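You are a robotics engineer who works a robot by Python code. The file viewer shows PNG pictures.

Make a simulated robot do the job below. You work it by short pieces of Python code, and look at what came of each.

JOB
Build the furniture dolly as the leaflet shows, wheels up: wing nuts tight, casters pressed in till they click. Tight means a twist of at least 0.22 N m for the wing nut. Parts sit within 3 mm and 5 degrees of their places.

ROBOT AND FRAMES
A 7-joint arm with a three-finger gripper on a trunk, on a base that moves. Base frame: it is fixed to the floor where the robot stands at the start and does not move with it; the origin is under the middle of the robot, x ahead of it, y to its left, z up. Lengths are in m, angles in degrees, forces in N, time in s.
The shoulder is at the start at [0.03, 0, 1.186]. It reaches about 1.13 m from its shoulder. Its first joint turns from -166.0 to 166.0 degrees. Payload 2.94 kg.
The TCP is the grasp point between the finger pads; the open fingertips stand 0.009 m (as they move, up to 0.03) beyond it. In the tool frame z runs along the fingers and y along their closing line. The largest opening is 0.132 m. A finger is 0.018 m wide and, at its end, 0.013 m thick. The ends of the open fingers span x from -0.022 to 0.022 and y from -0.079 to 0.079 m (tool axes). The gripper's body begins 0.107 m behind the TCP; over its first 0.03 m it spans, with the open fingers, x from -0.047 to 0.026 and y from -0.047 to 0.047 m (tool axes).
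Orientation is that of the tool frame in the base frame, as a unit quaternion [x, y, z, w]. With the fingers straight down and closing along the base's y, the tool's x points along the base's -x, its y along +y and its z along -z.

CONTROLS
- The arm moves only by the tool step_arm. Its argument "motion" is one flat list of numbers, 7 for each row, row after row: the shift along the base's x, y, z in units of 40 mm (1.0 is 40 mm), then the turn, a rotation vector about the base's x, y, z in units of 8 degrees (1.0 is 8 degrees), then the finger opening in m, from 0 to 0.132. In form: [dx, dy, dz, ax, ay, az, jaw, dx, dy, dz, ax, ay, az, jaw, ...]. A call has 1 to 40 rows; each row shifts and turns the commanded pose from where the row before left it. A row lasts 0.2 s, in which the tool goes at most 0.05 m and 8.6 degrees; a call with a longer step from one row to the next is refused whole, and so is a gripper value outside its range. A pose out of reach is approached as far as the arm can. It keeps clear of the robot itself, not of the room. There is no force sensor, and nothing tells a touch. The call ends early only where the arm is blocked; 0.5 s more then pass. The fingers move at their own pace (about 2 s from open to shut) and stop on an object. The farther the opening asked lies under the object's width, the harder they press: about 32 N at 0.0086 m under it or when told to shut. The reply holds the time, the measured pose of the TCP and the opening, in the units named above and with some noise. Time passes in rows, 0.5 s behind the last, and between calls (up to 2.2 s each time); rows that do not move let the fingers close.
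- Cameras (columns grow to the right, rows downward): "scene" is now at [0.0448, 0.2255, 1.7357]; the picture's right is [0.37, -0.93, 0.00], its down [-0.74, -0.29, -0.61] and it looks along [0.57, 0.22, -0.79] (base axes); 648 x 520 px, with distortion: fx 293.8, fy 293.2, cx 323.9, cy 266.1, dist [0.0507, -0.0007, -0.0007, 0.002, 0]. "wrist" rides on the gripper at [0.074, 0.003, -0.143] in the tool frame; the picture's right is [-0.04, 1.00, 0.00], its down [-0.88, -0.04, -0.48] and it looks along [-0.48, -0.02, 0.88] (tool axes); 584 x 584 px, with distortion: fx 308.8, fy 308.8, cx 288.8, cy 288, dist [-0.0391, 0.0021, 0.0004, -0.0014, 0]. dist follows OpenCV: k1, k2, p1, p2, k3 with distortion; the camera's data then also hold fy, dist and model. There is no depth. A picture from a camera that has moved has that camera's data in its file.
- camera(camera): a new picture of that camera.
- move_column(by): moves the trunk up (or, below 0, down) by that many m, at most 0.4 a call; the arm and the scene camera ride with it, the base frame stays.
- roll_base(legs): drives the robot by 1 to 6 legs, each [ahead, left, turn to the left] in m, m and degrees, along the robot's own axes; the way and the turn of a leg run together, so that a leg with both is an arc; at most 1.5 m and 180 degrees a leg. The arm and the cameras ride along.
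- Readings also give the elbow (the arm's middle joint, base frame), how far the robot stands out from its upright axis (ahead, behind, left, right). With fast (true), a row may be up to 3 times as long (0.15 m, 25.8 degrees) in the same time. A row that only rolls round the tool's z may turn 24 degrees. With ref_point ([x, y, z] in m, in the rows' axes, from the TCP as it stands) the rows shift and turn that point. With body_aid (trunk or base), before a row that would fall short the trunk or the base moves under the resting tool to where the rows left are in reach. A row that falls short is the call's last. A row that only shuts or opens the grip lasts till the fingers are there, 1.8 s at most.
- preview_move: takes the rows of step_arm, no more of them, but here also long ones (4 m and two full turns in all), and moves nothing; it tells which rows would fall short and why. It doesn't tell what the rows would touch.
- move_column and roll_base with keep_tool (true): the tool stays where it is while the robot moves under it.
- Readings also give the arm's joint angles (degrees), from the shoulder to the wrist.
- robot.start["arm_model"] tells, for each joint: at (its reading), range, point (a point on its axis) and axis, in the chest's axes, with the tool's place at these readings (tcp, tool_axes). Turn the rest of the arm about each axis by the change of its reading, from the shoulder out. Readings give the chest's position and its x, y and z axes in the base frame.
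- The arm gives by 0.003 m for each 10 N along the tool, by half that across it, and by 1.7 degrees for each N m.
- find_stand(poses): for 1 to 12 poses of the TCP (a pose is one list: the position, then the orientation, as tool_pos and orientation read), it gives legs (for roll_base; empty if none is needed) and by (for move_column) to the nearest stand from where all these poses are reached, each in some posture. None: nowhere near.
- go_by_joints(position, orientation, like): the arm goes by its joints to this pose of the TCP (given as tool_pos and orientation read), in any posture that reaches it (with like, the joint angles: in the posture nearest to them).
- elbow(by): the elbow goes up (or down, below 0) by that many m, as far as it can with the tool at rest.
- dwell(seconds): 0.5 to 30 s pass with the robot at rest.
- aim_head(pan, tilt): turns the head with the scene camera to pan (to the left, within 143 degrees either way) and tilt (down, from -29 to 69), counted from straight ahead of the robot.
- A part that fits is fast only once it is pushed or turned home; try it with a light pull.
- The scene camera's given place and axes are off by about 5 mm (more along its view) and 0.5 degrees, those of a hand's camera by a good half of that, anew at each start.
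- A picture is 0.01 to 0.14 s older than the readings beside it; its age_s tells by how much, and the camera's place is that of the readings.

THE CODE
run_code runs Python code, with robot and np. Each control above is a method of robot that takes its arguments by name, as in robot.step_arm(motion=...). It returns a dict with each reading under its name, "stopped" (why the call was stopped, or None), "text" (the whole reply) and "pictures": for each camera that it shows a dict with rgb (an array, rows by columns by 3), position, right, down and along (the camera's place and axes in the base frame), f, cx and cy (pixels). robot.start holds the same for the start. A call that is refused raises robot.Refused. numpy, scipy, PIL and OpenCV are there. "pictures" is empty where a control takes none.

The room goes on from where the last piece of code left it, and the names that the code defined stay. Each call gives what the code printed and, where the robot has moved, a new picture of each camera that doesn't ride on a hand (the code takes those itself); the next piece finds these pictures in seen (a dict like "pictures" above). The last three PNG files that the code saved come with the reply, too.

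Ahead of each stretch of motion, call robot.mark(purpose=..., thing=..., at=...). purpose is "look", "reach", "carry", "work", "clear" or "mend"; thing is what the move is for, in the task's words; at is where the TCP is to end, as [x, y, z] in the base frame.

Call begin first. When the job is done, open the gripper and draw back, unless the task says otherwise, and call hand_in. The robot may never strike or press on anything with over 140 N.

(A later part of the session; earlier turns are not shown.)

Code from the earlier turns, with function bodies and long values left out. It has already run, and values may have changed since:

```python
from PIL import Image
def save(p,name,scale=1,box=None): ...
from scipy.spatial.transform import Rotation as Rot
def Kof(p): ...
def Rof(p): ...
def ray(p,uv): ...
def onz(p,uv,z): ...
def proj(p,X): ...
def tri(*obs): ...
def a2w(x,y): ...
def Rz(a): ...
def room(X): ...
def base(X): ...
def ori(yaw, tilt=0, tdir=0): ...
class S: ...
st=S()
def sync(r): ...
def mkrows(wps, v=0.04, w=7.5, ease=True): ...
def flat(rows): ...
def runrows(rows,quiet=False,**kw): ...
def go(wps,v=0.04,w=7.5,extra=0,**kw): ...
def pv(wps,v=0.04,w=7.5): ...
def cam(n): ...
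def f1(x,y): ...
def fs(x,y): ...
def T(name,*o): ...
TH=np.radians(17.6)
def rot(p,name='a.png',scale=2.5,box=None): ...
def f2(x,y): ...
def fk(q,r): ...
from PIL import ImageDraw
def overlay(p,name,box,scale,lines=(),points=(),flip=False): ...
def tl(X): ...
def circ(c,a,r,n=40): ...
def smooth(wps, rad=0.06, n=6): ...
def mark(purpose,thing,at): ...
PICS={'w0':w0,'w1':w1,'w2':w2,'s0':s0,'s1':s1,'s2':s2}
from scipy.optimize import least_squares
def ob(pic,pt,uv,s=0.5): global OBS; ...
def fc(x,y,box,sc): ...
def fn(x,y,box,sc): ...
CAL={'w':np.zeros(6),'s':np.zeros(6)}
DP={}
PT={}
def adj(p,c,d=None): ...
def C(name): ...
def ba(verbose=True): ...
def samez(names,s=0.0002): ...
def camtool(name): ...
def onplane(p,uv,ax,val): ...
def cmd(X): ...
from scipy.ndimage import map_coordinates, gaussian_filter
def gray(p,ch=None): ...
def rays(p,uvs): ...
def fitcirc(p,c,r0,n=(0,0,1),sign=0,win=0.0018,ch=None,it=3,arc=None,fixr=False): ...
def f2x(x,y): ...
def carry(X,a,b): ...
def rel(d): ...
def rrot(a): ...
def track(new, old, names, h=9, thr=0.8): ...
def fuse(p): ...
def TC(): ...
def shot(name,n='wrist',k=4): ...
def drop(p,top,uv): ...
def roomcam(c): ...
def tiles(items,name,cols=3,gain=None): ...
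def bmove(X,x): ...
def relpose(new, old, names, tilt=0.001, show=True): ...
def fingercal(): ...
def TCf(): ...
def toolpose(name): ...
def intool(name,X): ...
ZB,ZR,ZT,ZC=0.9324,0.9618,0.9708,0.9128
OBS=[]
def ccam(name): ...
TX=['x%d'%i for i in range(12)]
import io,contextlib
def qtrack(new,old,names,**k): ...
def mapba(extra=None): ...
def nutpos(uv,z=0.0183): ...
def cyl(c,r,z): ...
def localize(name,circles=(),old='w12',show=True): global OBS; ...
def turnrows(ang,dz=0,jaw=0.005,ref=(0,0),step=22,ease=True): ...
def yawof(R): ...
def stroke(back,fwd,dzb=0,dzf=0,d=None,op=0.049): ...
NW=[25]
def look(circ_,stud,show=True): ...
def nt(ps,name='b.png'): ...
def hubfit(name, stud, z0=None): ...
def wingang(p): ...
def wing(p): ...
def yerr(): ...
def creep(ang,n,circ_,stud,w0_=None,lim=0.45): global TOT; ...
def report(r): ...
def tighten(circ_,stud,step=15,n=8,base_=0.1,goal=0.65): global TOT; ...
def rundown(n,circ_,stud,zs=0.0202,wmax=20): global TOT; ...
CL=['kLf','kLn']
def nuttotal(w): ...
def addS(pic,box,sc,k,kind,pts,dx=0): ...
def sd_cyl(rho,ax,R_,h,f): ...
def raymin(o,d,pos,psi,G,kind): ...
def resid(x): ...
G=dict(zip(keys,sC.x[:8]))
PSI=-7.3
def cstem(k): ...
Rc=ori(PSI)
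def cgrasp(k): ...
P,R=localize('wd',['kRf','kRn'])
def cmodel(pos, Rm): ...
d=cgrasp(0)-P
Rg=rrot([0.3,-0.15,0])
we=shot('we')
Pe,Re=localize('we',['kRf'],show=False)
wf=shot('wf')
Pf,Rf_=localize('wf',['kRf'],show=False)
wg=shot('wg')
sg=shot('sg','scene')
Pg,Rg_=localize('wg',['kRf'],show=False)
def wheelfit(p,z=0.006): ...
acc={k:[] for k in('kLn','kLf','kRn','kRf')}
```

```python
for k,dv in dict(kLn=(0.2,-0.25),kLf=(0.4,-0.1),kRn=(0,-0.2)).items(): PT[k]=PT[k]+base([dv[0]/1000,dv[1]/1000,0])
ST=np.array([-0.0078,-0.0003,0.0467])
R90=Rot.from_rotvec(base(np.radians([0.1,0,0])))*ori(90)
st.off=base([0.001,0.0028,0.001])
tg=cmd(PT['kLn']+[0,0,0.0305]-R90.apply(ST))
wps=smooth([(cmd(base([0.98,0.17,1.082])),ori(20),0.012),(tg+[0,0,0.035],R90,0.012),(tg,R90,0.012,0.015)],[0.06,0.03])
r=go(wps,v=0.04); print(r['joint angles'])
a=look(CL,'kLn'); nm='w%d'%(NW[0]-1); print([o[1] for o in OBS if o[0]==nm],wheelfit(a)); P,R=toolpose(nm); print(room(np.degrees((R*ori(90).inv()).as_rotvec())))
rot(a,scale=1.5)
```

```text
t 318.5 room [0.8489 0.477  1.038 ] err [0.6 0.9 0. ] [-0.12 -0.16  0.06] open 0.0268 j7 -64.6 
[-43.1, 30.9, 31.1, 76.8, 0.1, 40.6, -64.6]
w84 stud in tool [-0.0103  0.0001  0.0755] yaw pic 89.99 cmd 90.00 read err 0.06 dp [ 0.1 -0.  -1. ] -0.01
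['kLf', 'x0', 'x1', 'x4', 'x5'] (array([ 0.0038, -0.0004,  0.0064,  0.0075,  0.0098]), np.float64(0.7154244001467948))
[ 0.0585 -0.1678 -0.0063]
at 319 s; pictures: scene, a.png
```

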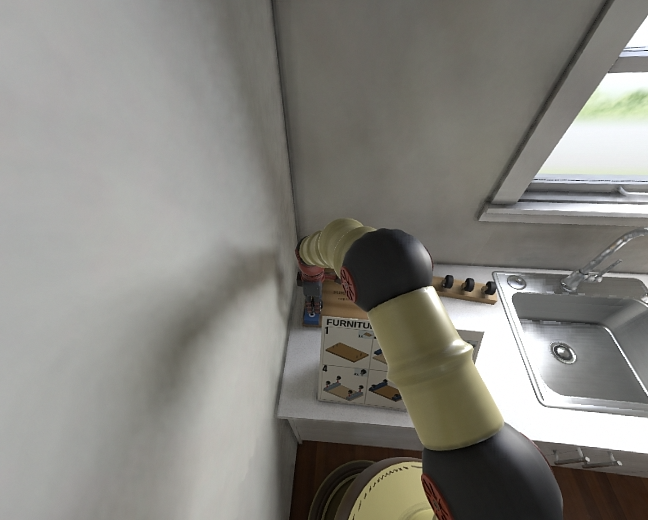

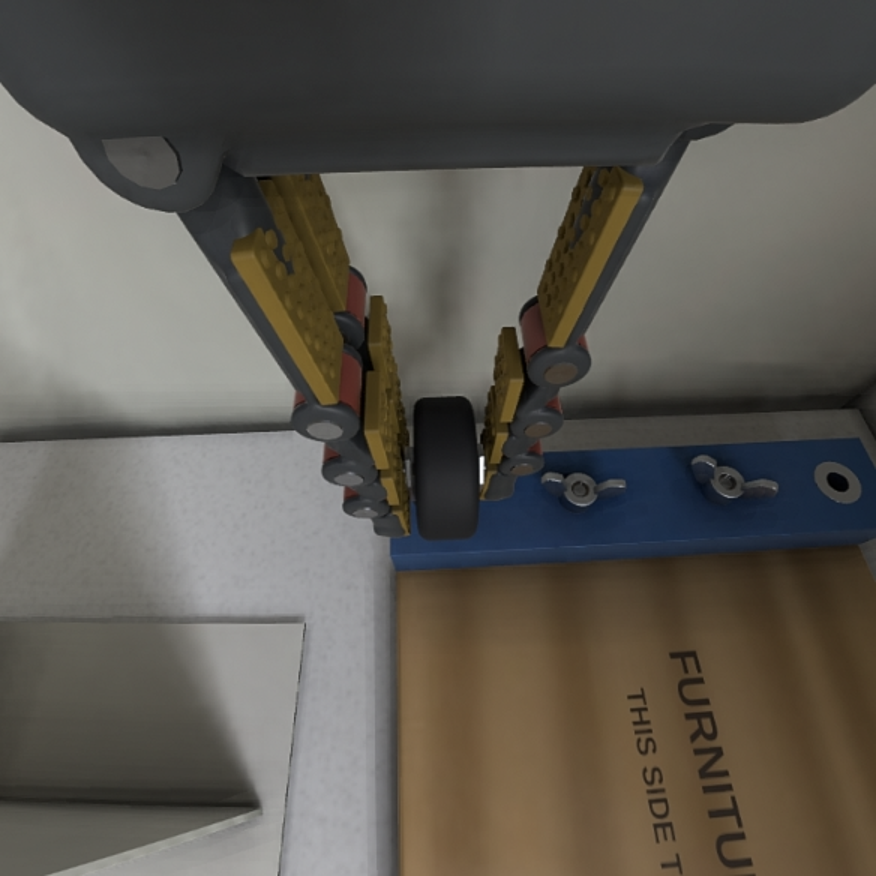

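```python
def railoverlay(nm,side,name='a.png',box=(0,170,400,330),sc=4):
    A,B=PT['k%sn'%side],PT['k%sf'%side]; e=(B-A)/np.linalg.norm(B-A); n=np.cross([0,0,1],e); L=[]
    cs=[A-e*.0254+n*.0257,B+e*.0254+n*.0257,B+e*.0254-n*.0257,A-e*.0254-n*.0257]; cs.append(cs[0])
    for i in range(4): L.append((np.linspace(cs[i],cs[i+1],12),'red'))
    for s_ in 'nf': L+= [(cyl(PT[side+s_],.0031,ZT),'yellow'),(cyl(PT['k'+side+s_],.012,ZR),'lime')]
    overlay(C(nm),name,box,sc,L,flip=True)
d=(PT['kLn']-(P+R.apply(ST+[0,0,0.022])))*[1,1,0]; print(room(d))
r=go([(st.p+d+[0,0,-0.0025],st.R,0.012)],v=0.002)
a=look(CL,'kLn'); nm='w%d'%(NW[0]-1); P,R=toolpose(nm)
railoverlay(nm,'L',box=(0,190,350,320))
```

```text
[-0.0004  0.0025  0.    ]
t 319.2 room [0.8481 0.48   1.0373] err [0.4 1.4 1.8] [-0.12 -0.16  0.06] open 0.0268 j7 -64.2 
w85 stud in tool [-0.0074 -0.001   0.0736] yaw pic 89.99 cmd 90.00 read err 0.06 dp [-0.  -0.3 -1.9] -0.03
at 319 s; pictures: scene, a.png
```

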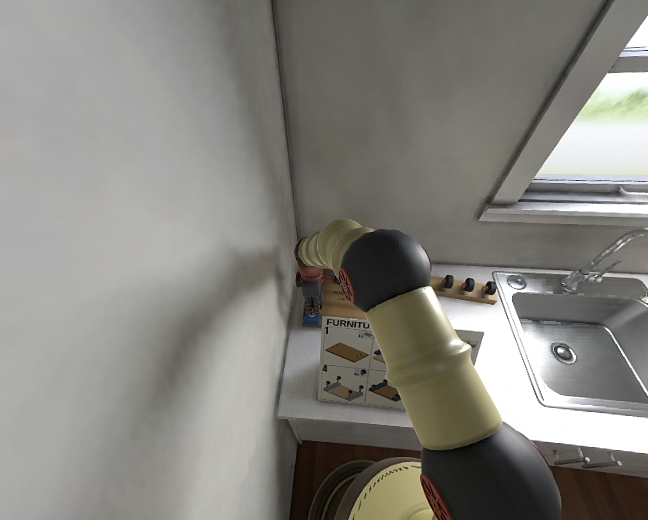

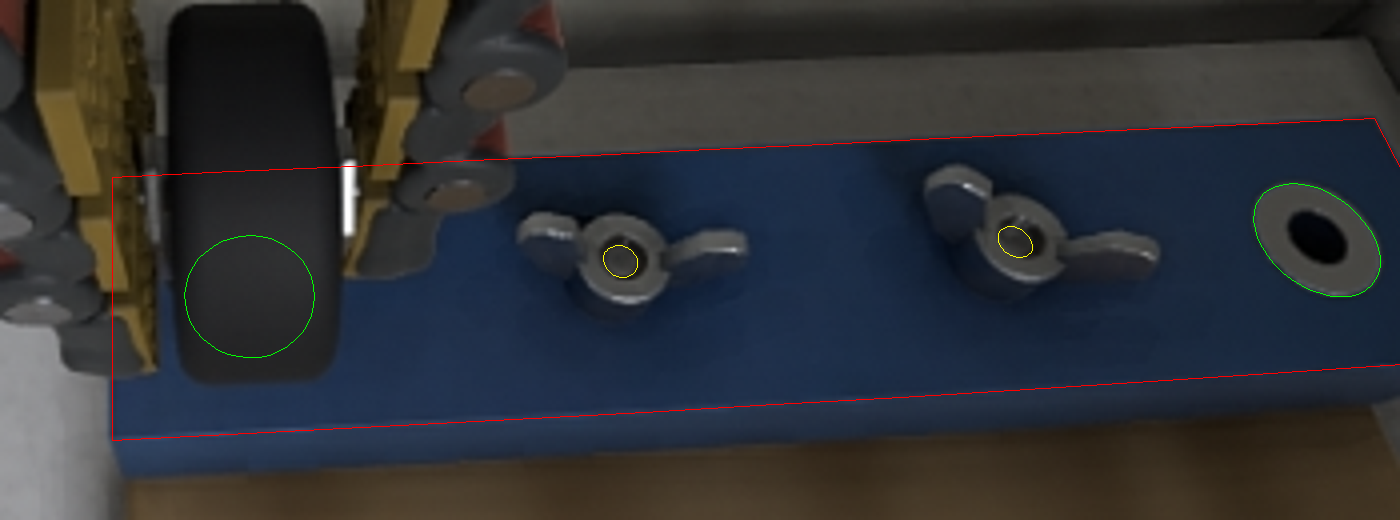

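```python
d=R.apply([0.0003,-0.0005,0])
r=go([(st.p+d+[0,0,-0.002],st.R,0.012),(st.p+d+[0,0,-0.014],st.R,0.012)],v=0.004)
a=look(CL,'kLn'); print(wheelfit(a))
```

```text
t 320.4 room [0.8484 0.4802 1.0218] err [0.1 2.  0.3] [ 0.04 -0.19  0.06] open 0.0268 j7 -64.6 
w86 stud in tool [-0.0078 -0.0005  0.0596] yaw pic 90.00 cmd 90.00 read err 0.06 dp [ 0.3 -0.9 -1.1] -0.09
(array([ 0.0078, -0.0002,  0.001 ,  0.0093,  0.0093]), np.float64(3.9139426217128523))
at 320 s; pictures: scene
```

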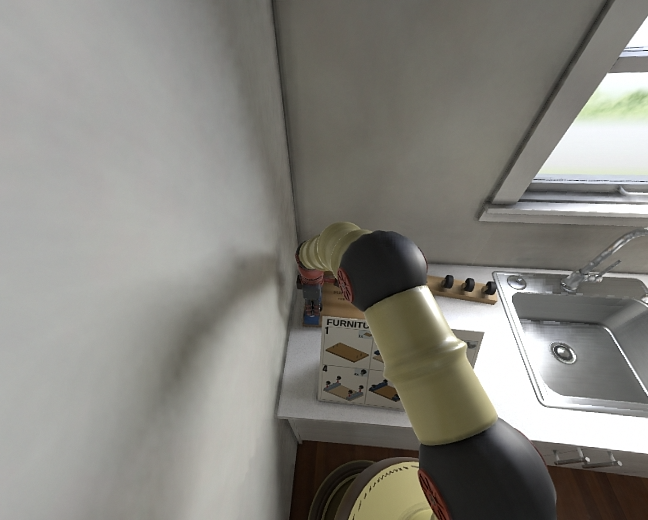

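```python
def wt(ps,name='a.png'):
    ims=[]
    for p in ps:
        a=np.asarray(Image.fromarray(p['rgb']).rotate(180).crop((252,250,342,375)).resize((360,500),Image.BICUBIC)).astype(float)
        im=Image.fromarray((255*np.clip(a/max(np.percentile(a,97),50),0,1)**0.6).astype(np.uint8)); d=ImageDraw.Draw(im)
        for y in (58,440): d.line([0,y,100,y],fill='red'); d.line([260,y,360,y],fill='red')
        ims.append(np.asarray(im))
    Image.fromarray(np.hstack(ims)).save(name)
wt([wg,PICS['w85'],a])
```

```text
at 320 s; pictures: a.png
```

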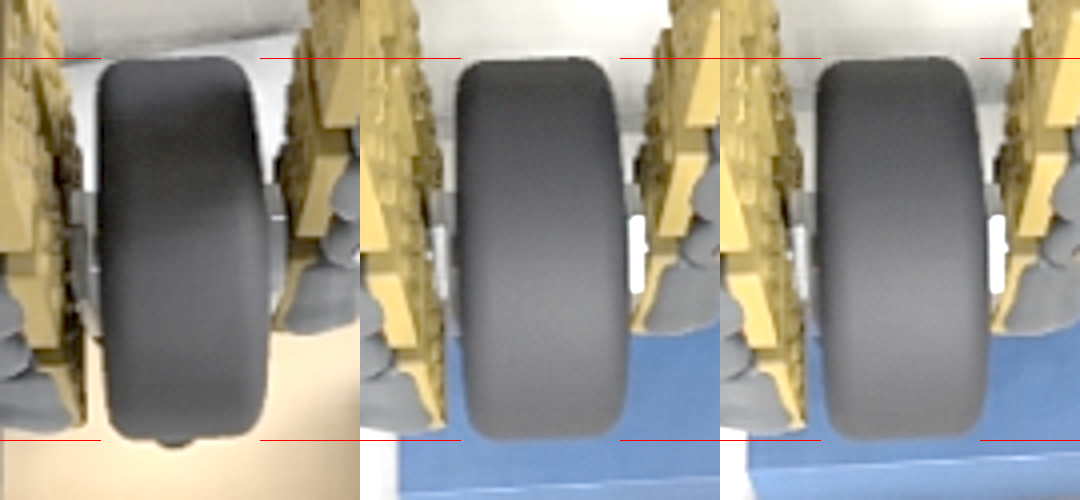

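```python
mark('work','caster',PT['kLn']+[0,0,0.047])
r=go([(rel([0,0,-0.018]),st.R,0.012)],v=0.004)
b=look(CL,'kLn'); wt([a,b])
```

```text
t 321.8 room [0.8484 0.4801 1.0078] err [0.1 1.8 4.3] [-0.06 -0.25  0.06] open 0.0268 j7 -64.2 
w87 stud in tool [-0.0074 -0.0003  0.0446] yaw pic 90.02 cmd 90.00 read err 0.06 dp [ 0.3 -0.1 -1.4] -0.05
at 322 s; pictures: scene, a.png
```

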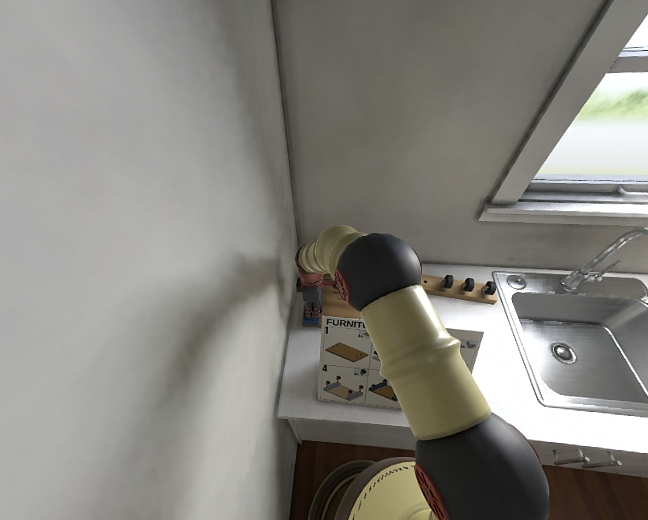

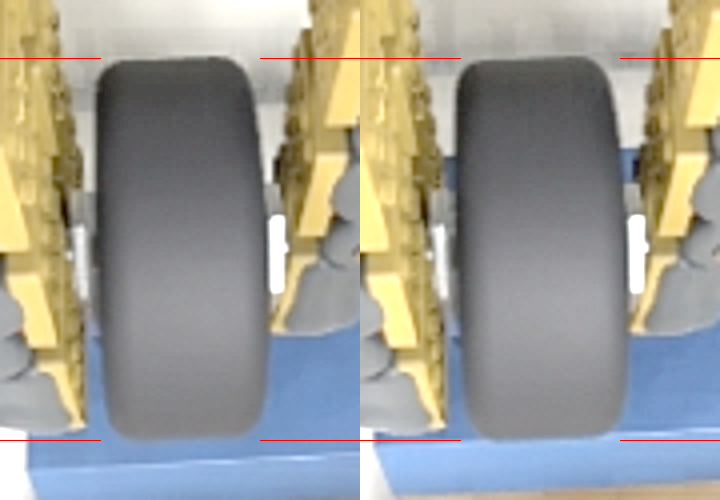

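```python
r=go([(rel([0,0,-0.006]),st.R,0.012)],v=0.003,extra=1)
c_=look(CL,'kLn'); wt([b,c_])
def ov(x,y,box,sc): return (box[2]-x/sc-0.5,box[3]-y/sc-0.5)
X=tri((C('w24'),fc(1722-880,408,(0,240),4)),(C('wd'),ov(432,686,(60,150,480,420),3)),(C('wf'),ov(396,700,(60,170,480,440),3)),(C('w16'),f2x(897,384)),(C('w17'),f2x(951,291))); print('holder corner',room(X[0]),X[1])
X=tri((C('w24'),fc(1545-880,856,(0,240),4)),(C('w19'),f2x(501,1012)),(C('w9'),f2x(740,375)),(C('w16'),f2x(1002,326))); print('holder corner',room(X[0]),X[1])
```

```text
t 322.8 room [0.8485 0.48   1.0078] err [ 0.2  1.7 10.3] [-0.06 -0.25  0.06] open 0.0268 j7 -64.4 
w88 stud in tool [-0.0075 -0.0002  0.0442] yaw pic 90.02 cmd 90.00 read err 0.06 dp [ 0.3 -0.1 -1.8] -0.05
holder corner [1.0032 0.1024 0.9408] [0.0005, 0.0004, 0.0007, 0.0012, 0.0013]
holder corner [1.0725 0.0942 0.9405] [0.0011, 0.0, 0.001, 0.0005]
at 323 s; pictures: scene, a.png
```

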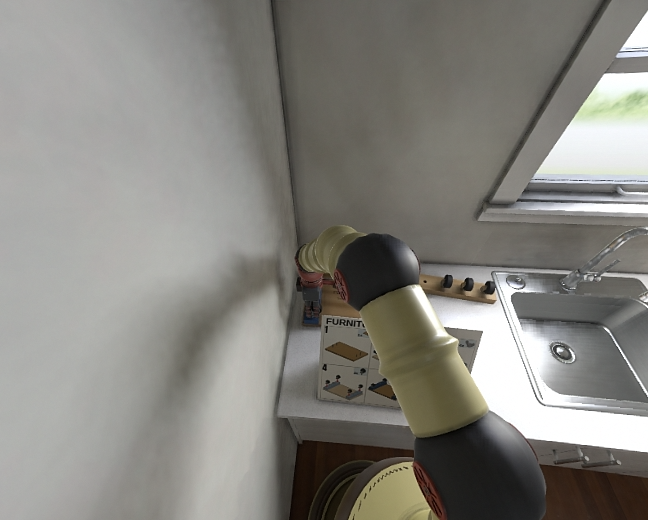

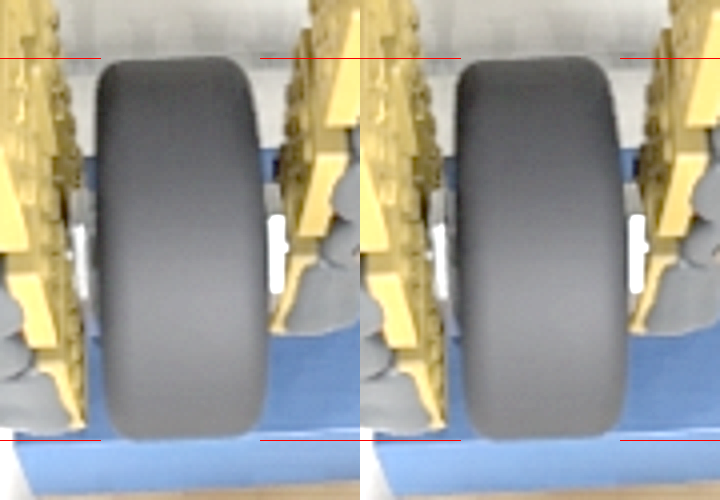

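```python
r=go([(rel([0,0,0.0135]),st.R,0.012)],v=0.004)
d_=look(CL,'kLn'); wt([c_,d_])
```

```text
t 324.3 room [0.8473 0.4805 1.0081] err [-0.9  2.2 -2.9] [-0.03 -0.09  0.13] open 0.0268 j7 -64.5 
w89 stud in tool [-0.0075 -0.0004  0.0451] yaw pic 90.04 cmd 90.00 read err 0.13 dp [ 1.  -0.4 -1.3] -0.15
at 324 s; pictures: scene, a.png
```

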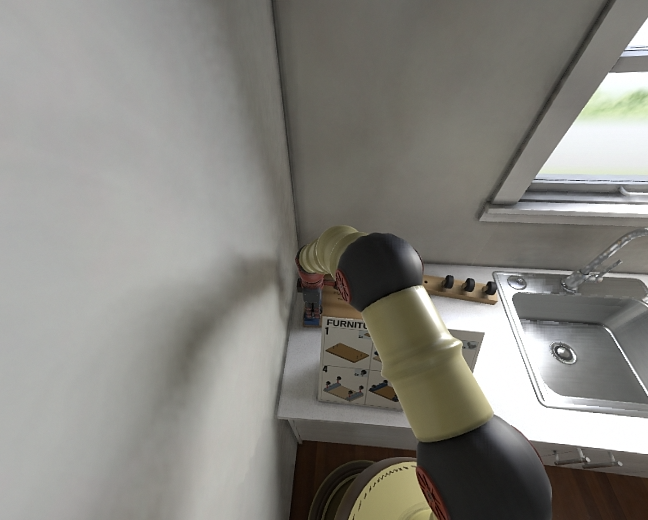

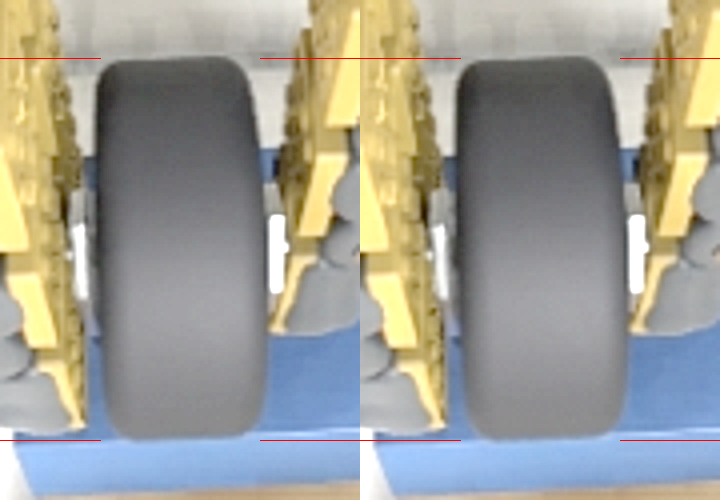

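```python
r=go([(rel([0,0,0.003]),st.R,0.012)],v=0.003,extra=1)
e_=look(CL,'kLn'); wt([d_,e_])
```

```text
t 324.8 room [0.8479 0.4804 1.0155] err [-0.3  2.1  1.5] [-0.26  0.02 -0.03] open 0.0268 j7 -64.1 
w90 stud in tool [-0.007  -0.      0.0528] yaw pic 89.88 cmd 90.00 read err -0.03 dp [ 1.1 -0.1 -1.3] -0.09
at 325 s; pictures: scene, a.png
```

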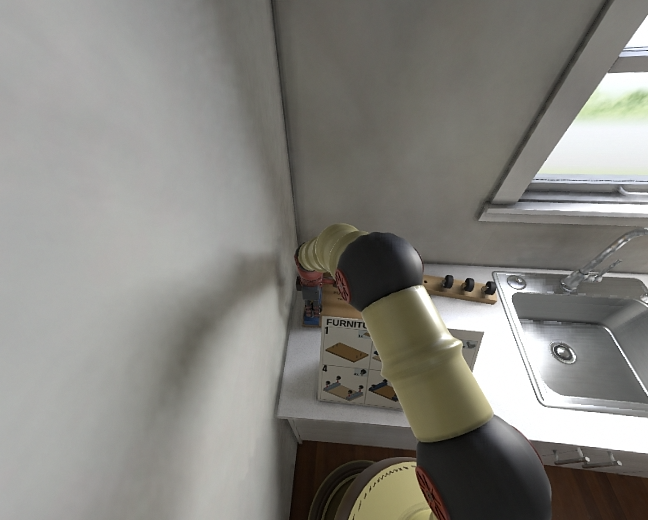

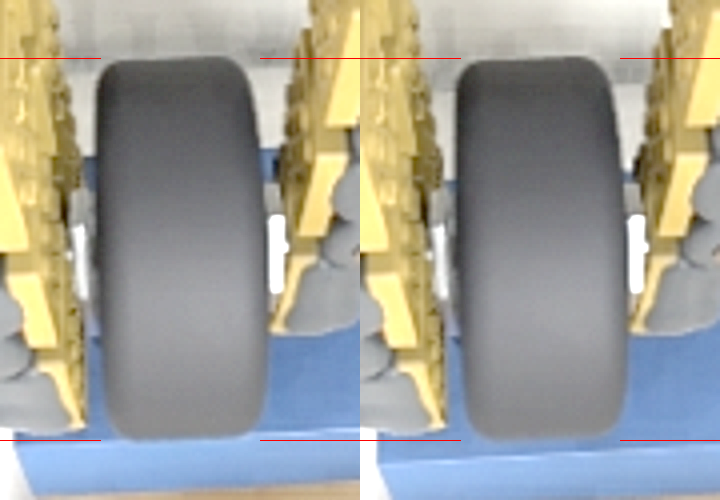

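```python
mark('mend','caster',PT['kLn']+[0,0,0.045])
r=go([(rel([0,0,0.019]),st.R,0.012)],v=0.007)
a=look(CL,'kLn'); nm='w%d'%(NW[0]-1); P,R=toolpose(nm)
d=(PT['kLn']-(P+R.apply([-0.0076,-0.0003,0.069])))*[1,1,0]; print(room(d))
r=go([(st.p+d+[0,0,-0.002],st.R,0.012),(st.p+d+[0,0,-0.016],st.R,0.012)],v=0.005)
b=look(CL,'kLn'); wt([a,b])
```

```text
t 325.9 room [0.8485 0.4806 1.034 ] err [0.3 2.3 1. ] [ 0.04 -0.18 -0.03] open 0.0268 j7 -64.3 
w91 stud in tool [-0.0069 -0.      0.0717] yaw pic 89.89 cmd 90.00 read err -0.03 dp [ 0.6  0.  -0.7] -0.08
[-0.0002 -0.0007  0.    ]
t 327.2 room [0.8485 0.4791 1.019 ] err [0.4 1.4 2. ] [-0.01  0.07  0.06] open 0.0268 j7 -64.6 
w92 stud in tool [-0.0076 -0.0001  0.0557] yaw pic 89.96 cmd 90.00 read err 0.06 dp [ 0.4  0.2 -1.6] -0.14
at 327 s; pictures: scene, a.png
```

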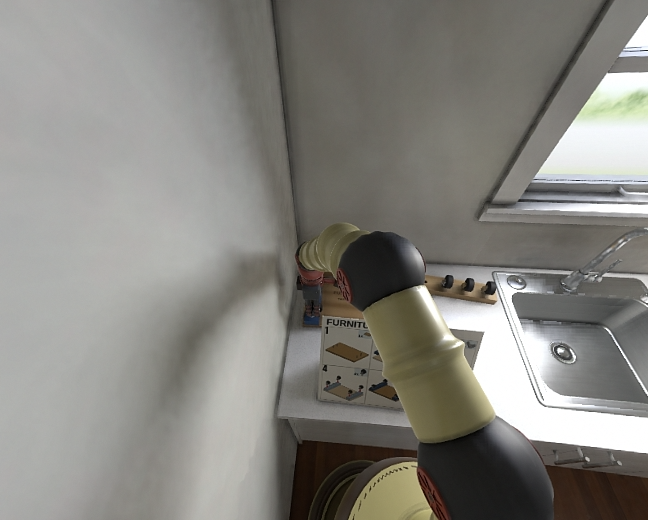

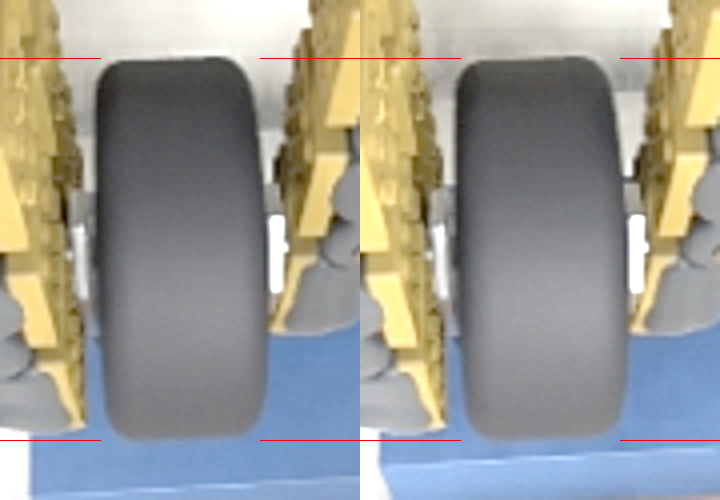

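```python
mark('work','caster',PT['kLn']+[0,0,0.043])
r=go([(rel([0,0,-0.028]),st.R,0.012)],v=0.005,extra=1)
c_=look(CL,'kLn'); wt([b,c_])
```

```text
t 329.1 room [0.8477 0.4815 1.0037] err [-0.4  3.9 14.7] [0.02 0.23 0.13] open 0.0268 j7 -64.8 
w93 stud in tool [-0.0071 -0.0006  0.04  ] yaw pic 89.97 cmd 90.00 read err 0.13 dp [ 0.9 -1.  -1.7] -0.14
at 329 s; pictures: scene, a.png
```

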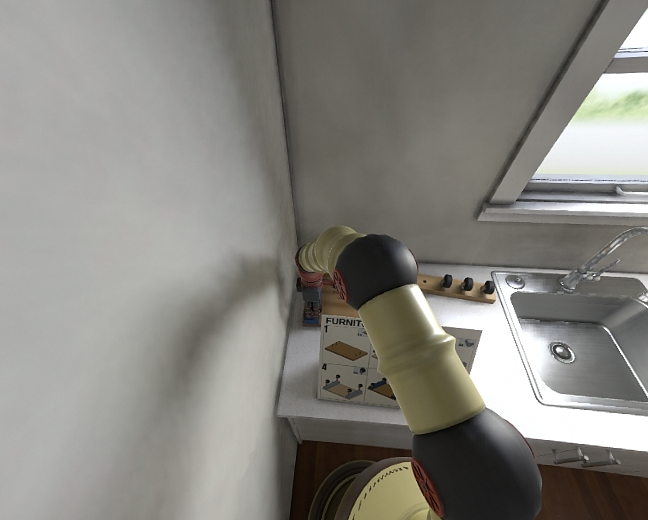

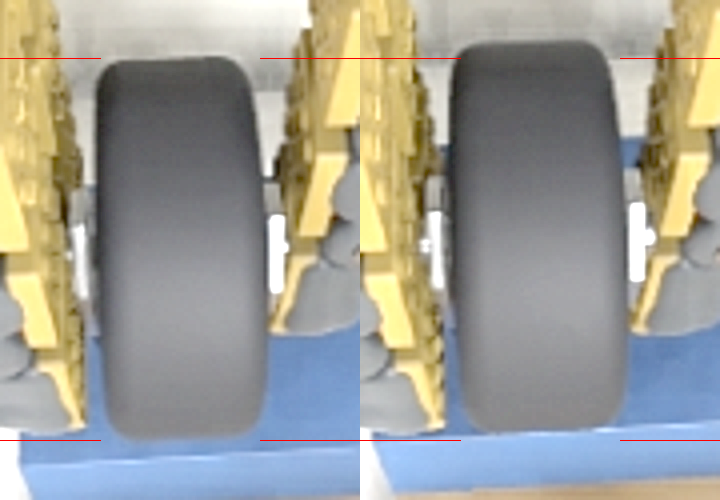

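```python
def colov(pic,k,name,h=40,sc=8):
    c=C(pic); uv=proj(c,cstem(k)+[0,0,0.008])[0]; box=(int(uv[0]-h),int(uv[1]-h),int(uv[0]+h),int(uv[1]+h))
    overlay(c,name,box,sc,[(cyl(cstem(k),.0174,0.9406),'lime'),(cyl(cstem(k),.0174,0.9465),'cyan'),(cyl(cstem(k),.0174,0.951),'red')],flip=True)
    a=np.asarray(Image.open(name)); b=np.asarray(Image.fromarray(c['rgb']).crop(box).resize((2*h*sc,2*h*sc),Image.BICUBIC).rotate(180))
    return (255*(np.vstack([a,b])/255.)**0.65).astype(np.uint8)
Image.fromarray(np.hstack([colov('w17',0,'t.png',36,7),colov('w4',0,'t.png',36,7),colov('wf',2,'t.png',36,7)])).save('a.png')
import os; os.remove('t.png')
```

```text
Traceback (most recent call last):
  File "code91", line 7, in <module>
    Image.fromarray(np.hstack([colov('w17',0,'t.png',36,7),colov('w4',0,'t.png',36,7),colov('wf',2,'t.png',36,7)])).save('a.png')
                               ~~~~~^^^^^^^^^^^^^^^^^^^^^^
  File "code91", line 6, in colov
    return (255*(np.vstack([a,b])/255.)**0.65).astype(np.uint8)
                 ~~~~~~~~~^^^^^^^
ValueError: all the input array dimensions except for the concatenation axis must match exactly, but along dimension 1, the array at index 0 has size 497 and the array at index 1 has size 504
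at 329 s; pictures: t.png
```

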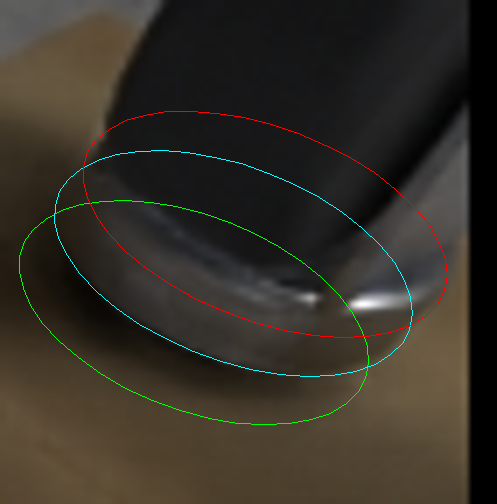

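```python
def wheelrow(p):
    a=gaussian_filter(np.rot90(p['rgb'].astype(float),2),(0.6,0.6,0))[:,290:304].mean(1); g=np.sqrt((np.gradient(np.log(a+8),axis=0)**2).sum(1))
    ys=np.arange(250,272,0.05); t=ys[map_coordinates(g,[ys],order=3).argmax()]; ys=np.arange(349,366,0.05); b=ys[map_coordinates(g,[ys],order=3).argmax()]
    return round(t,2),round(b,2)
tcf=TCf()
def wrows(x,z):
    uv=proj(tcf,circ([x,-0.0003,z],[0,1,0],0.025,200)); return 583-uv[:,1].max(),583-uv[:,1].min()
def wheelz(p,x=0.0039):
    t,b=wheelrow(p); zs=np.arange(-0.012,0.012,0.0001); m=np.array([sum(wrows(x,z)) for z in zs]); return round(float(zs[np.abs(m-(t+b)).argmin()]),4)
def depth(nm,sock):
    z=intool(nm,PT[sock])[2]; w=wheelz(PICS[nm]); print('   socket z %.4f wheel z %.4f axle above ring %.4f'%(z,w,z-w)); return z-w
for n in range(84,94): depth('w%d'%n,'kLn')
r=go([(rel([0,0,-0.011]),st.R,0.012)],v=0.003,extra=1)
d_=look(CL,'kLn'); depth('w%d'%(NW[0]-1),'kLn'); wt([c_,d_])
```

```text
socket z 0.0755 wheel z 0.0059 axle above ring 0.0696
   socket z 0.0736 wheel z 0.0059 axle above ring 0.0677
   socket z 0.0596 wheel z 0.0093 axle above ring 0.0503
   socket z 0.0446 wheel z 0.0059 axle above ring 0.0387
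   socket z 0.0442 wheel z 0.0058 axle above ring 0.0384
   socket z 0.0451 wheel z 0.0059 axle above ring 0.0392
   socket z 0.0528 wheel z 0.0081 axle above ring 0.0447
   socket z 0.0717 wheel z 0.0058 axle above ring 0.0659
   socket z 0.0557 wheel z 0.0083 axle above ring 0.0474
   socket z 0.0400 wheel z 0.0022 axle above ring 0.0378
t 330.3 room [0.8486 0.4806 1.0022] err [ 0.6  3.  24.2] [ 0.38 -0.07  0.06] open 0.0268 j7 -65.2 
w94 stud in tool [-0.007  -0.0002  0.039 ] yaw pic 89.98 cmd 90.00 read err 0.06 dp [ 0.3 -0.4 -1.7] -0.09
   socket z 0.0390 wheel z 0.0011 axle above ring 0.0379
at 330 s; pictures: scene, a.png
```

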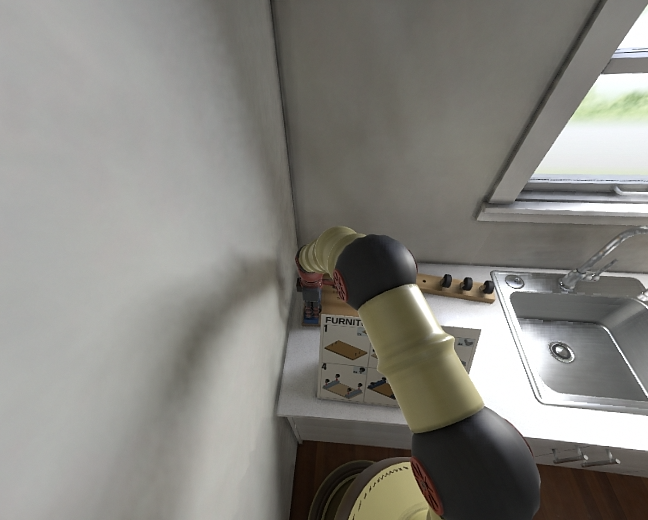

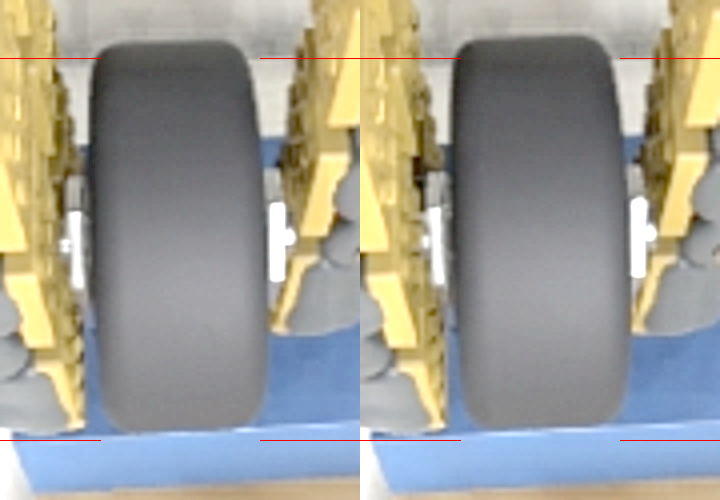

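```python
r=go([(rel([0,0,0.022]),st.R,0.012,0.007),(rel([0,0,0.0305]),st.R,0.012,0.003)],extra=1)
e_=look(CL,'kLn'); depth('w%d'%(NW[0]-1),'kLn'); wt([d_,e_])
```

```text
t 332.3 room [0.8483 0.4795 1.0063] err [ 0.3  1.9 -2.2] [ 0.36  0.34 -0.03] open 0.0268 j7 -65.3 
w95 stud in tool [-0.0073 -0.0006  0.042 ] yaw pic 89.97 cmd 90.00 read err -0.03 dp [ 0.5  0.3 -3. ] -0.06
   socket z 0.0420 wheel z 0.0018 axle above ring 0.0402
at 332 s; pictures: scene, a.png
```

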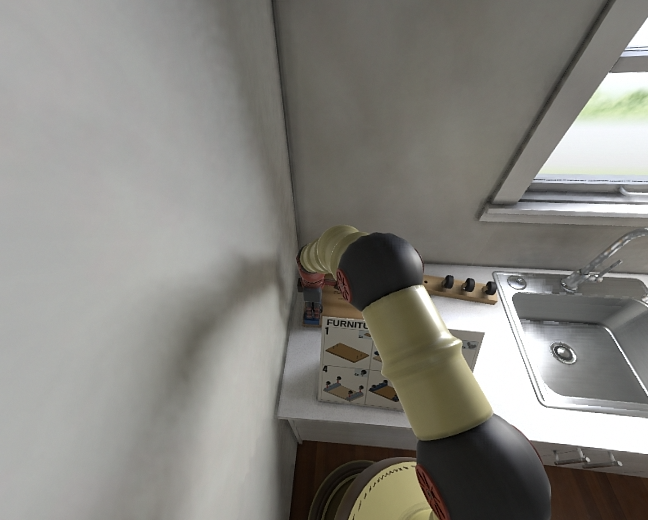

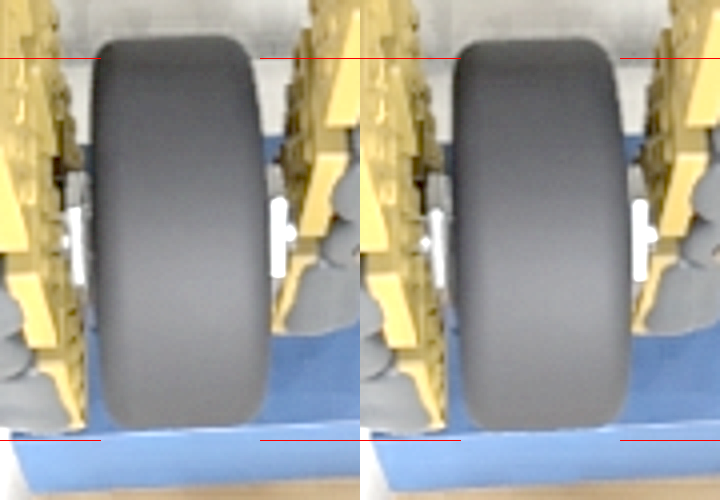

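```python
def shift(a,b,c,h=12):
    # image shift (flipped px) of the patch round c from picture a to picture b
    ga,gb=[gaussian_filter(np.rot90(gray(p),2),0.6) for p in(a,b)]
    U,V=np.meshgrid(np.arange(-h,h+1)+c[0],np.arange(-h,h+1)+c[1]); t=map_coordinates(ga,[V.ravel(),U.ravel()],order=1)
    from scipy.optimize import minimize
    f=lambda s:-np.corrcoef(map_coordinates(gb,[V.ravel()+s[1],U.ravel()+s[0]],order=3,prefilter=False),t)[0,1]
    best=min(((f((x,y)),x,y) for x in range(-8,9) for y in range(-8,9))); s0_=np.array(best[1:],float)
    s=minimize(f,s0_,method='Nelder-Mead',options=dict(xatol=0.02,initial_simplex=s0_+np.array([[0,0],[.5,0],[0,.5]]))); return np.round(s.x,2),round(-s.fun,2)
def pulled(a,b,pts):
    for n,X in pts.items():
        uv=583-proj(C(a),X)[0]; per=(583-proj(C(a),X-[0,0,0.001])[0])-uv; s,q=shift(PICS[a],PICS[b],uv,9)
        print('  ',n,'shift',s,q,'-> hand rose %.1f mm against it'%(s@per/(per@per)))
eL=(PT['kLf']-PT['kLn'])/np.linalg.norm(PT['kLf']-PT['kLn']); nL=np.cross([0,0,1],eL)
pts={'rail corner':PT['kLn']-eL*.0254-nL*.0257,'near nut':PT['Ln'],'far socket':PT['kLf'],'stand corner':onz(C('w84'),fc(304,623,(0,0),1.5),0.916)}
print('first pull'); pulled('w88','w90',pts); print('second pull'); pulled('w94','w95',pts)
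```

```text
first pull
   rail corner shift [0.56 0.56] 0.98 -> hand rose 1.4 mm against it
   near nut shift [-4.09  5.57] 0.98 -> hand rose 8.3 mm against it
numpy/lib/_function_base_impl.py:3065: RuntimeWarning: invalid value encountered in divide
  c /= stddev[:, None]
numpy/lib/_function_base_impl.py:3066: RuntimeWarning: invalid value encountered in divide
  c /= stddev[None, :]
   far socket shift [-8. -8.] nan -> hand rose 2.4 mm against it
   stand corner shift [4.42 0.9 ] 0.98 -> hand rose 9.5 mm against it
second pull
   rail corner shift [0.05 0.01] 1.0 -> hand rose 0.0 mm against it
   near nut shift [-0.22  0.08] 0.99 -> hand rose 0.2 mm against it
   far socket shift [-8. -8.] nan -> hand rose 2.2 mm against it
   stand corner shift [1.96 0.3 ] 0.98 -> hand rose 3.9 mm against it
at 332 s; pictures: none, as the robot has not moved
```

```python
r=go([(rel([0,0,-0.0065]),st.R,0.012)],v=0.003)
mark('clear','caster',st.p+[0,0,0.065])
r=runrows([[0]*6+[0.044]])
a=look(CL,'kLn'); depth('w%d'%(NW[0]-1),'kLn')
st.off=base([0.0003,0.0015,0.001])
g=cmd(cgrasp(1)); Rgc=Rot.from_rotvec(base(np.radians([0.3,0,0])))*Rc
wps=smooth([(rel([0,-0.002,0.07]),ori(85),0.044),(cmd(base([0.96,0.2,1.08])),ori(25),0.044),(g+[0,0,0.085],Rgc,0.044),(g+[0,0,0.052],Rgc,0.044,0.02)],[0.03,0.08,0.035])
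mark('reach','caster',cgrasp(1))
r=go(wps,v=0.04)
wd=shot('wd'); P,R=localize('wd',['kRf','kRn'])
overlay(C('wd'),'a.png',(60,150,480,420),2,cmodel(cstem(1),Rz(TH+np.radians(PSI)))+cmodel(cstem(2),Rz(TH+np.radians(PSI)))+[(cyl(cstem(0),.006,0.9406),'lime')],flip=True)
```

```text
t 333.1 room [0.8479 0.4793 1.003 ] err [-0.1  1.6  1. ] [-0.03 -0.09  0.06] open 0.0268 j7 -64.5 
t 334.2 room [0.849  0.4792 1.0034] err [1.  1.6 1.4] [ 0.06 -0.02  0.06] open 0.0445 j7 -64.4 
w96 stud in tool [-0.0083  0.0007  0.0407] yaw pic 89.92 cmd 90.00 read err 0.06 dp [ 0.6 -0.3 -0.6] -0.12
   socket z 0.0407 wheel z 0.0004 axle above ring 0.0403
t 338.3 room [ 1.0154 -0.0082  1.0397] err [-0.5  1.6  2.2] [-0.23  0.34  0.03] open 0.0445 j7 -8.4 
wd dp [-5.8 59.9 18.9] [ 0.07  0.02 -4.22] rms 24.13
features ['x8', 'x9', 'x10', 'x11', 'kRf']
at 338 s; pictures: scene, a.png
```

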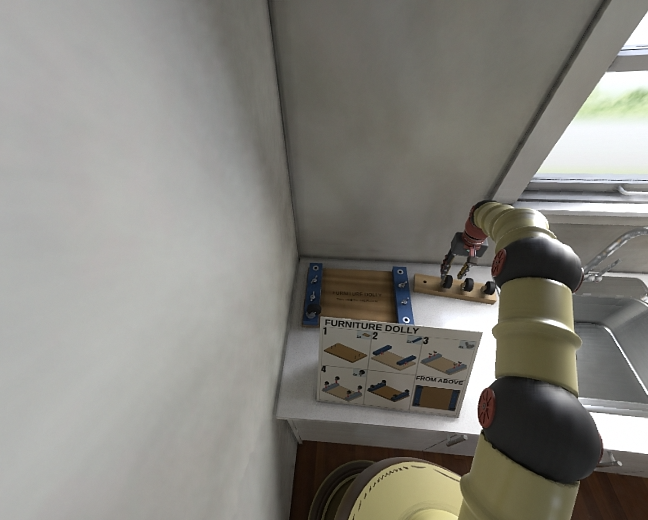

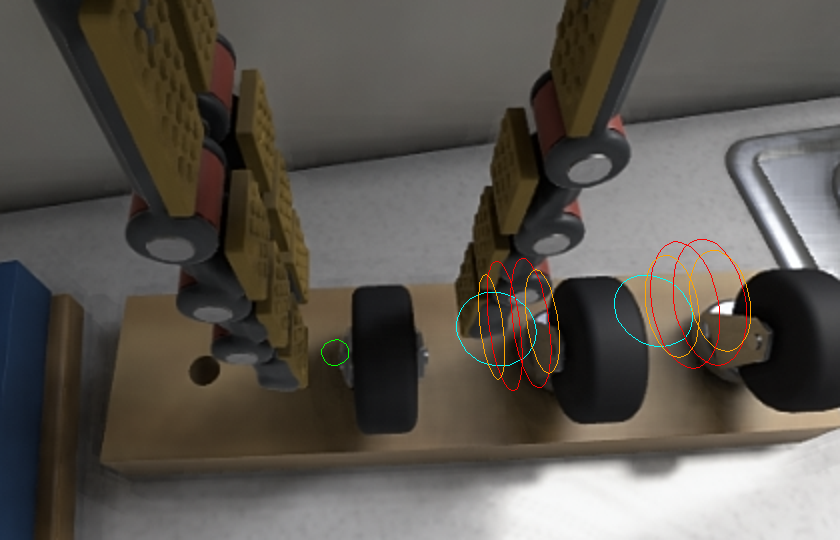

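```python
def forget(name):
    global OBS
    OBS=[o for o in OBS if o[0]!=name]; DP.pop(name,None)
_shot2=shot
def shot(name,n='wrist',k=4):
    forget(name); return _shot2(name,n,k)
forget('wd'); P,R=localize('wd',['kRf','kRn'])
overlay(C('wd'),'a.png',(60,150,540,380),2,cmodel(cstem(1),Rz(TH+np.radians(PSI)))+cmodel(cstem(2),Rz(TH+np.radians(PSI)))+[(cyl(cstem(0),.006,0.9406),'lime')],flip=True)
X,rr,e=fitcirc(C('wd'),np.r_[cstem(0)[:2],0.9406],0.0065,sign=1,win=0.002); print(room(X),rr,e,room(cstem(0)))
print(room(cgrasp(1)-P))
```

```text
wd dp [ 0.5 -0.7 -0.2] [-0.01 -0.   -0.05] rms 0.01
features ['kRf']
[1.0336 0.0613 0.9406] 0.006255379076995061 0.10438004848989092 [1.0331 0.0618 0.94  ]
[ 0.0015  0.0009 -0.0532]
at 338 s; pictures: a.png
```

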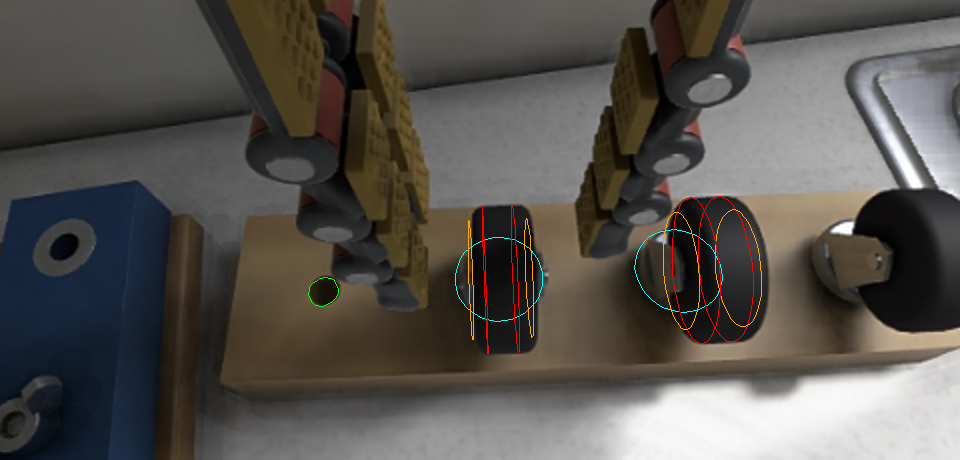

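```python
d=cgrasp(1)+base([0,-0.0008,-0.0005])-P
r=go([(st.p+d*[1,1,0.3],st.R,0.044),(st.p+d,st.R,0.044,0.015)],v=0.02)
we=shot('we'); localize('we',['kRf'],show=False); zw=0.0467-0.006
zz=intool('we',cstem(1)+[0,0,0.0407])[2]; print('open',wheelfit(we,zz))
r=runrows([[0]*6+[0.012]])
wf=shot('wf'); f_=wheelfit(wf,zz); print('shut',f_)
WX=f_[0][0]; ST=np.array([WX-0.0117,-0.0003,zz+0.0407]); print(ST)
st.off=base([0.001,0.0018,0.001])
tg=cmd(PT['kLf']+[0,0,0.029]-R90.apply(ST))
wps=smooth([(rel([0,0,0.03]),st.R,0.012,0.012),(rel([0,0.005,0.09]),st.R,0.012,0.03),(cmd(base([1.03,0.2,1.082])),ori(35),0.012),(tg+[0,0,0.035],R90,0.012),(tg,R90,0.012,0.015)],[0,0.03,0.06,0.03])
pv(wps)
```

```text
t 339.7 room [ 1.0175 -0.0069  0.9847] err [0.1 2.8 0.9] [-0.23  0.34  0.03] open 0.0445 j7 -8.3 
open (array([ 0.0039, -0.0005,  0.0044,  0.0033,  0.0096]), np.float64(2.276076088262335))
t 340.8 room [ 1.0181 -0.007   0.9849] err [0.6 2.7 1.1] [-0.23  0.34  0.03] open 0.027 j7 -8.3 
shut (array([0.0043, 0.0002, 0.0048, 0.0311, 0.0101]), np.float64(2.454668900984541))
[-0.0074 -0.0003  0.0441]
every row is in reach
at 341 s; pictures: scene
```

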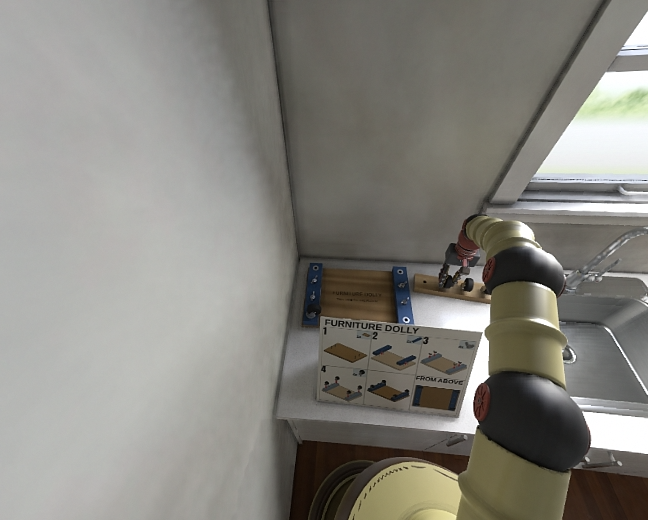

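```python
def wheelx(p,z):
    t,b=wheelrow(p); xs=np.arange(-0.003,0.011,0.0001); m=np.array([wrows(x,z) for x in xs]); return round(float(xs[np.abs(m[:,0]-t).argmin()]),4),round(float(xs[np.abs(m[:,1]-b).argmin()]),4)
mark('carry','caster',PT['kLf']+[0,0,0.043])
r=go(wps,v=0.04); print(r['joint angles'])
a=look(CL,'kLf'); nm='w%d'%(NW[0]-1); print([o[1] for o in OBS if o[0]==nm],wheelfit(a,zz)); P,R=toolpose(nm); print(room(np.degrees((R*ori(90).inv()).as_rotvec())))
print('first',wheelx(wg,0.006),wheelx(PICS['w85'],0.006),'second',wheelx(we,zz),wheelx(wf,zz),wheelx(a,zz))
railoverlay(nm,'L',box=(234,170,584,330))
```

```text
t 345.5 room [1.0572 0.4806 1.0351] err [1.2 1.6 1.2] [ 0.06 -0.02  0.22] open 0.027 j7 -70.8 
[-37.1, 66.0, 10.5, 37.0, 0.2, 65.9, -70.8]
w97 stud in tool [-0.008   0.0006  0.0726] yaw pic 90.20 cmd 90.00 read err 0.22 dp [ 0.2 -0.  -1.1] -0.07
['x0', 'x1', 'x4', 'x5'] (array([ 0.0035, -0.    ,  0.006 ,  0.0011,  0.0098]), np.float64(2.091957687838284))
[ 0.2198 -0.0848  0.2042]
first (0.0039, 0.0046) (0.0041, 0.0037) second (0.0049, 0.0041) (0.0054, 0.0045) (0.0054, 0.0042)
at 345 s; pictures: scene, a.png
```

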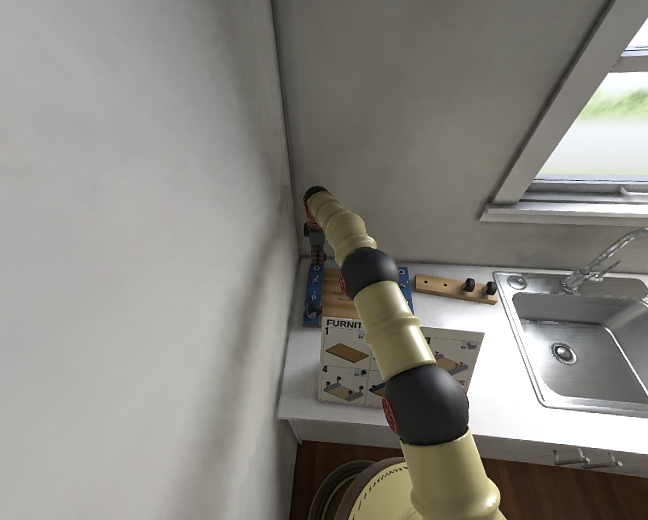

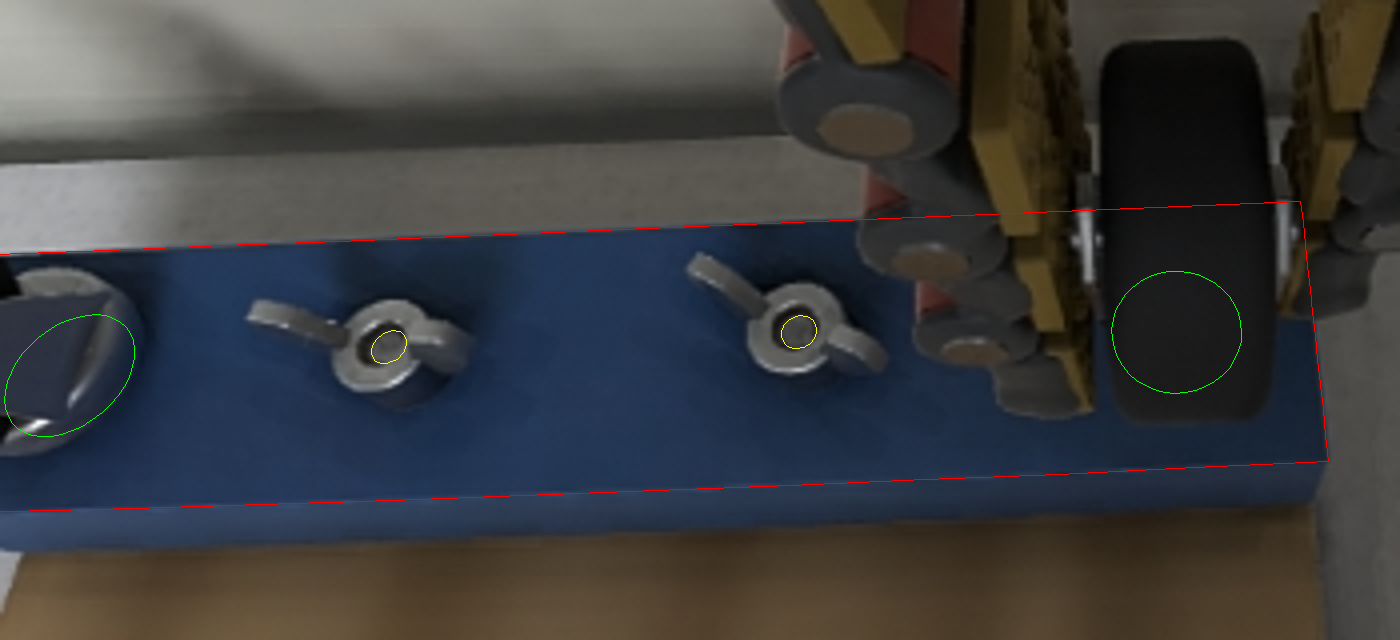

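```python
def collar_gap(pic,sock,pts):
    # fit collar centre height from silhouette pixels, same collar shape as in the holder
    c=roomcam(C(pic)); pos=room(PT[sock])[:2]; rs=[ray(c,uv) for uv in pts]
    s=least_squares(lambda v:[raymin(o,d,pos,0,{**G,'zc':v[0]},'c')*1000 for o,d in rs],[0.968],x_scale=1e-3); return round((s.x[0]-0.003-ZR)*1000,1),np.round(s.fun,1)
bx=(234,170,584,330)
print('collar underside above ring, mm',collar_gap(nm,'kLn',[ov(x,y,bx,4) for x,y in [(65,267),(115,283),(140,325),(128,380),(80,428),(10,456)]]),'in holder',round((G['zc']-0.003-0.9406)*1000,1))
uv=proj(C(nm),PT['kLn'])[0]; overlay(C(nm),'b.png',(524,205,584,285),9,[(cyl(PT['kLn'],.0174,ZR),'lime'),(cyl(PT['kLn'],.0174,ZR+.004),'cyan')],flip=True)
d=R.apply([-0.0008,0.0008,0])
r=go([(st.p+d+[0,0,-0.002],st.R,0.012),(st.p+d+[0,0,-0.017],st.R,0.012)],v=0.004)
b=look(CL,'kLf'); wt([a,b])
```

```text
collar underside above ring, mm (np.float64(4.9), array([ 0.3,  0.1,  0. ,  0.3, -0.2,  0.1])) in holder 4.8
t 347.0 room [1.0557 0.4818 1.018 ] err [0.5 2.  1.1] [0.08 0.14 0.22] open 0.027 j7 -70.8 
w98 stud in tool [-0.007  -0.0003  0.0544] yaw pic 90.20 cmd 90.00 read err 0.22 dp [ 0.9 -0.3 -2.2] -0.03
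at 347 s; pictures: scene, b.png, a.png
```

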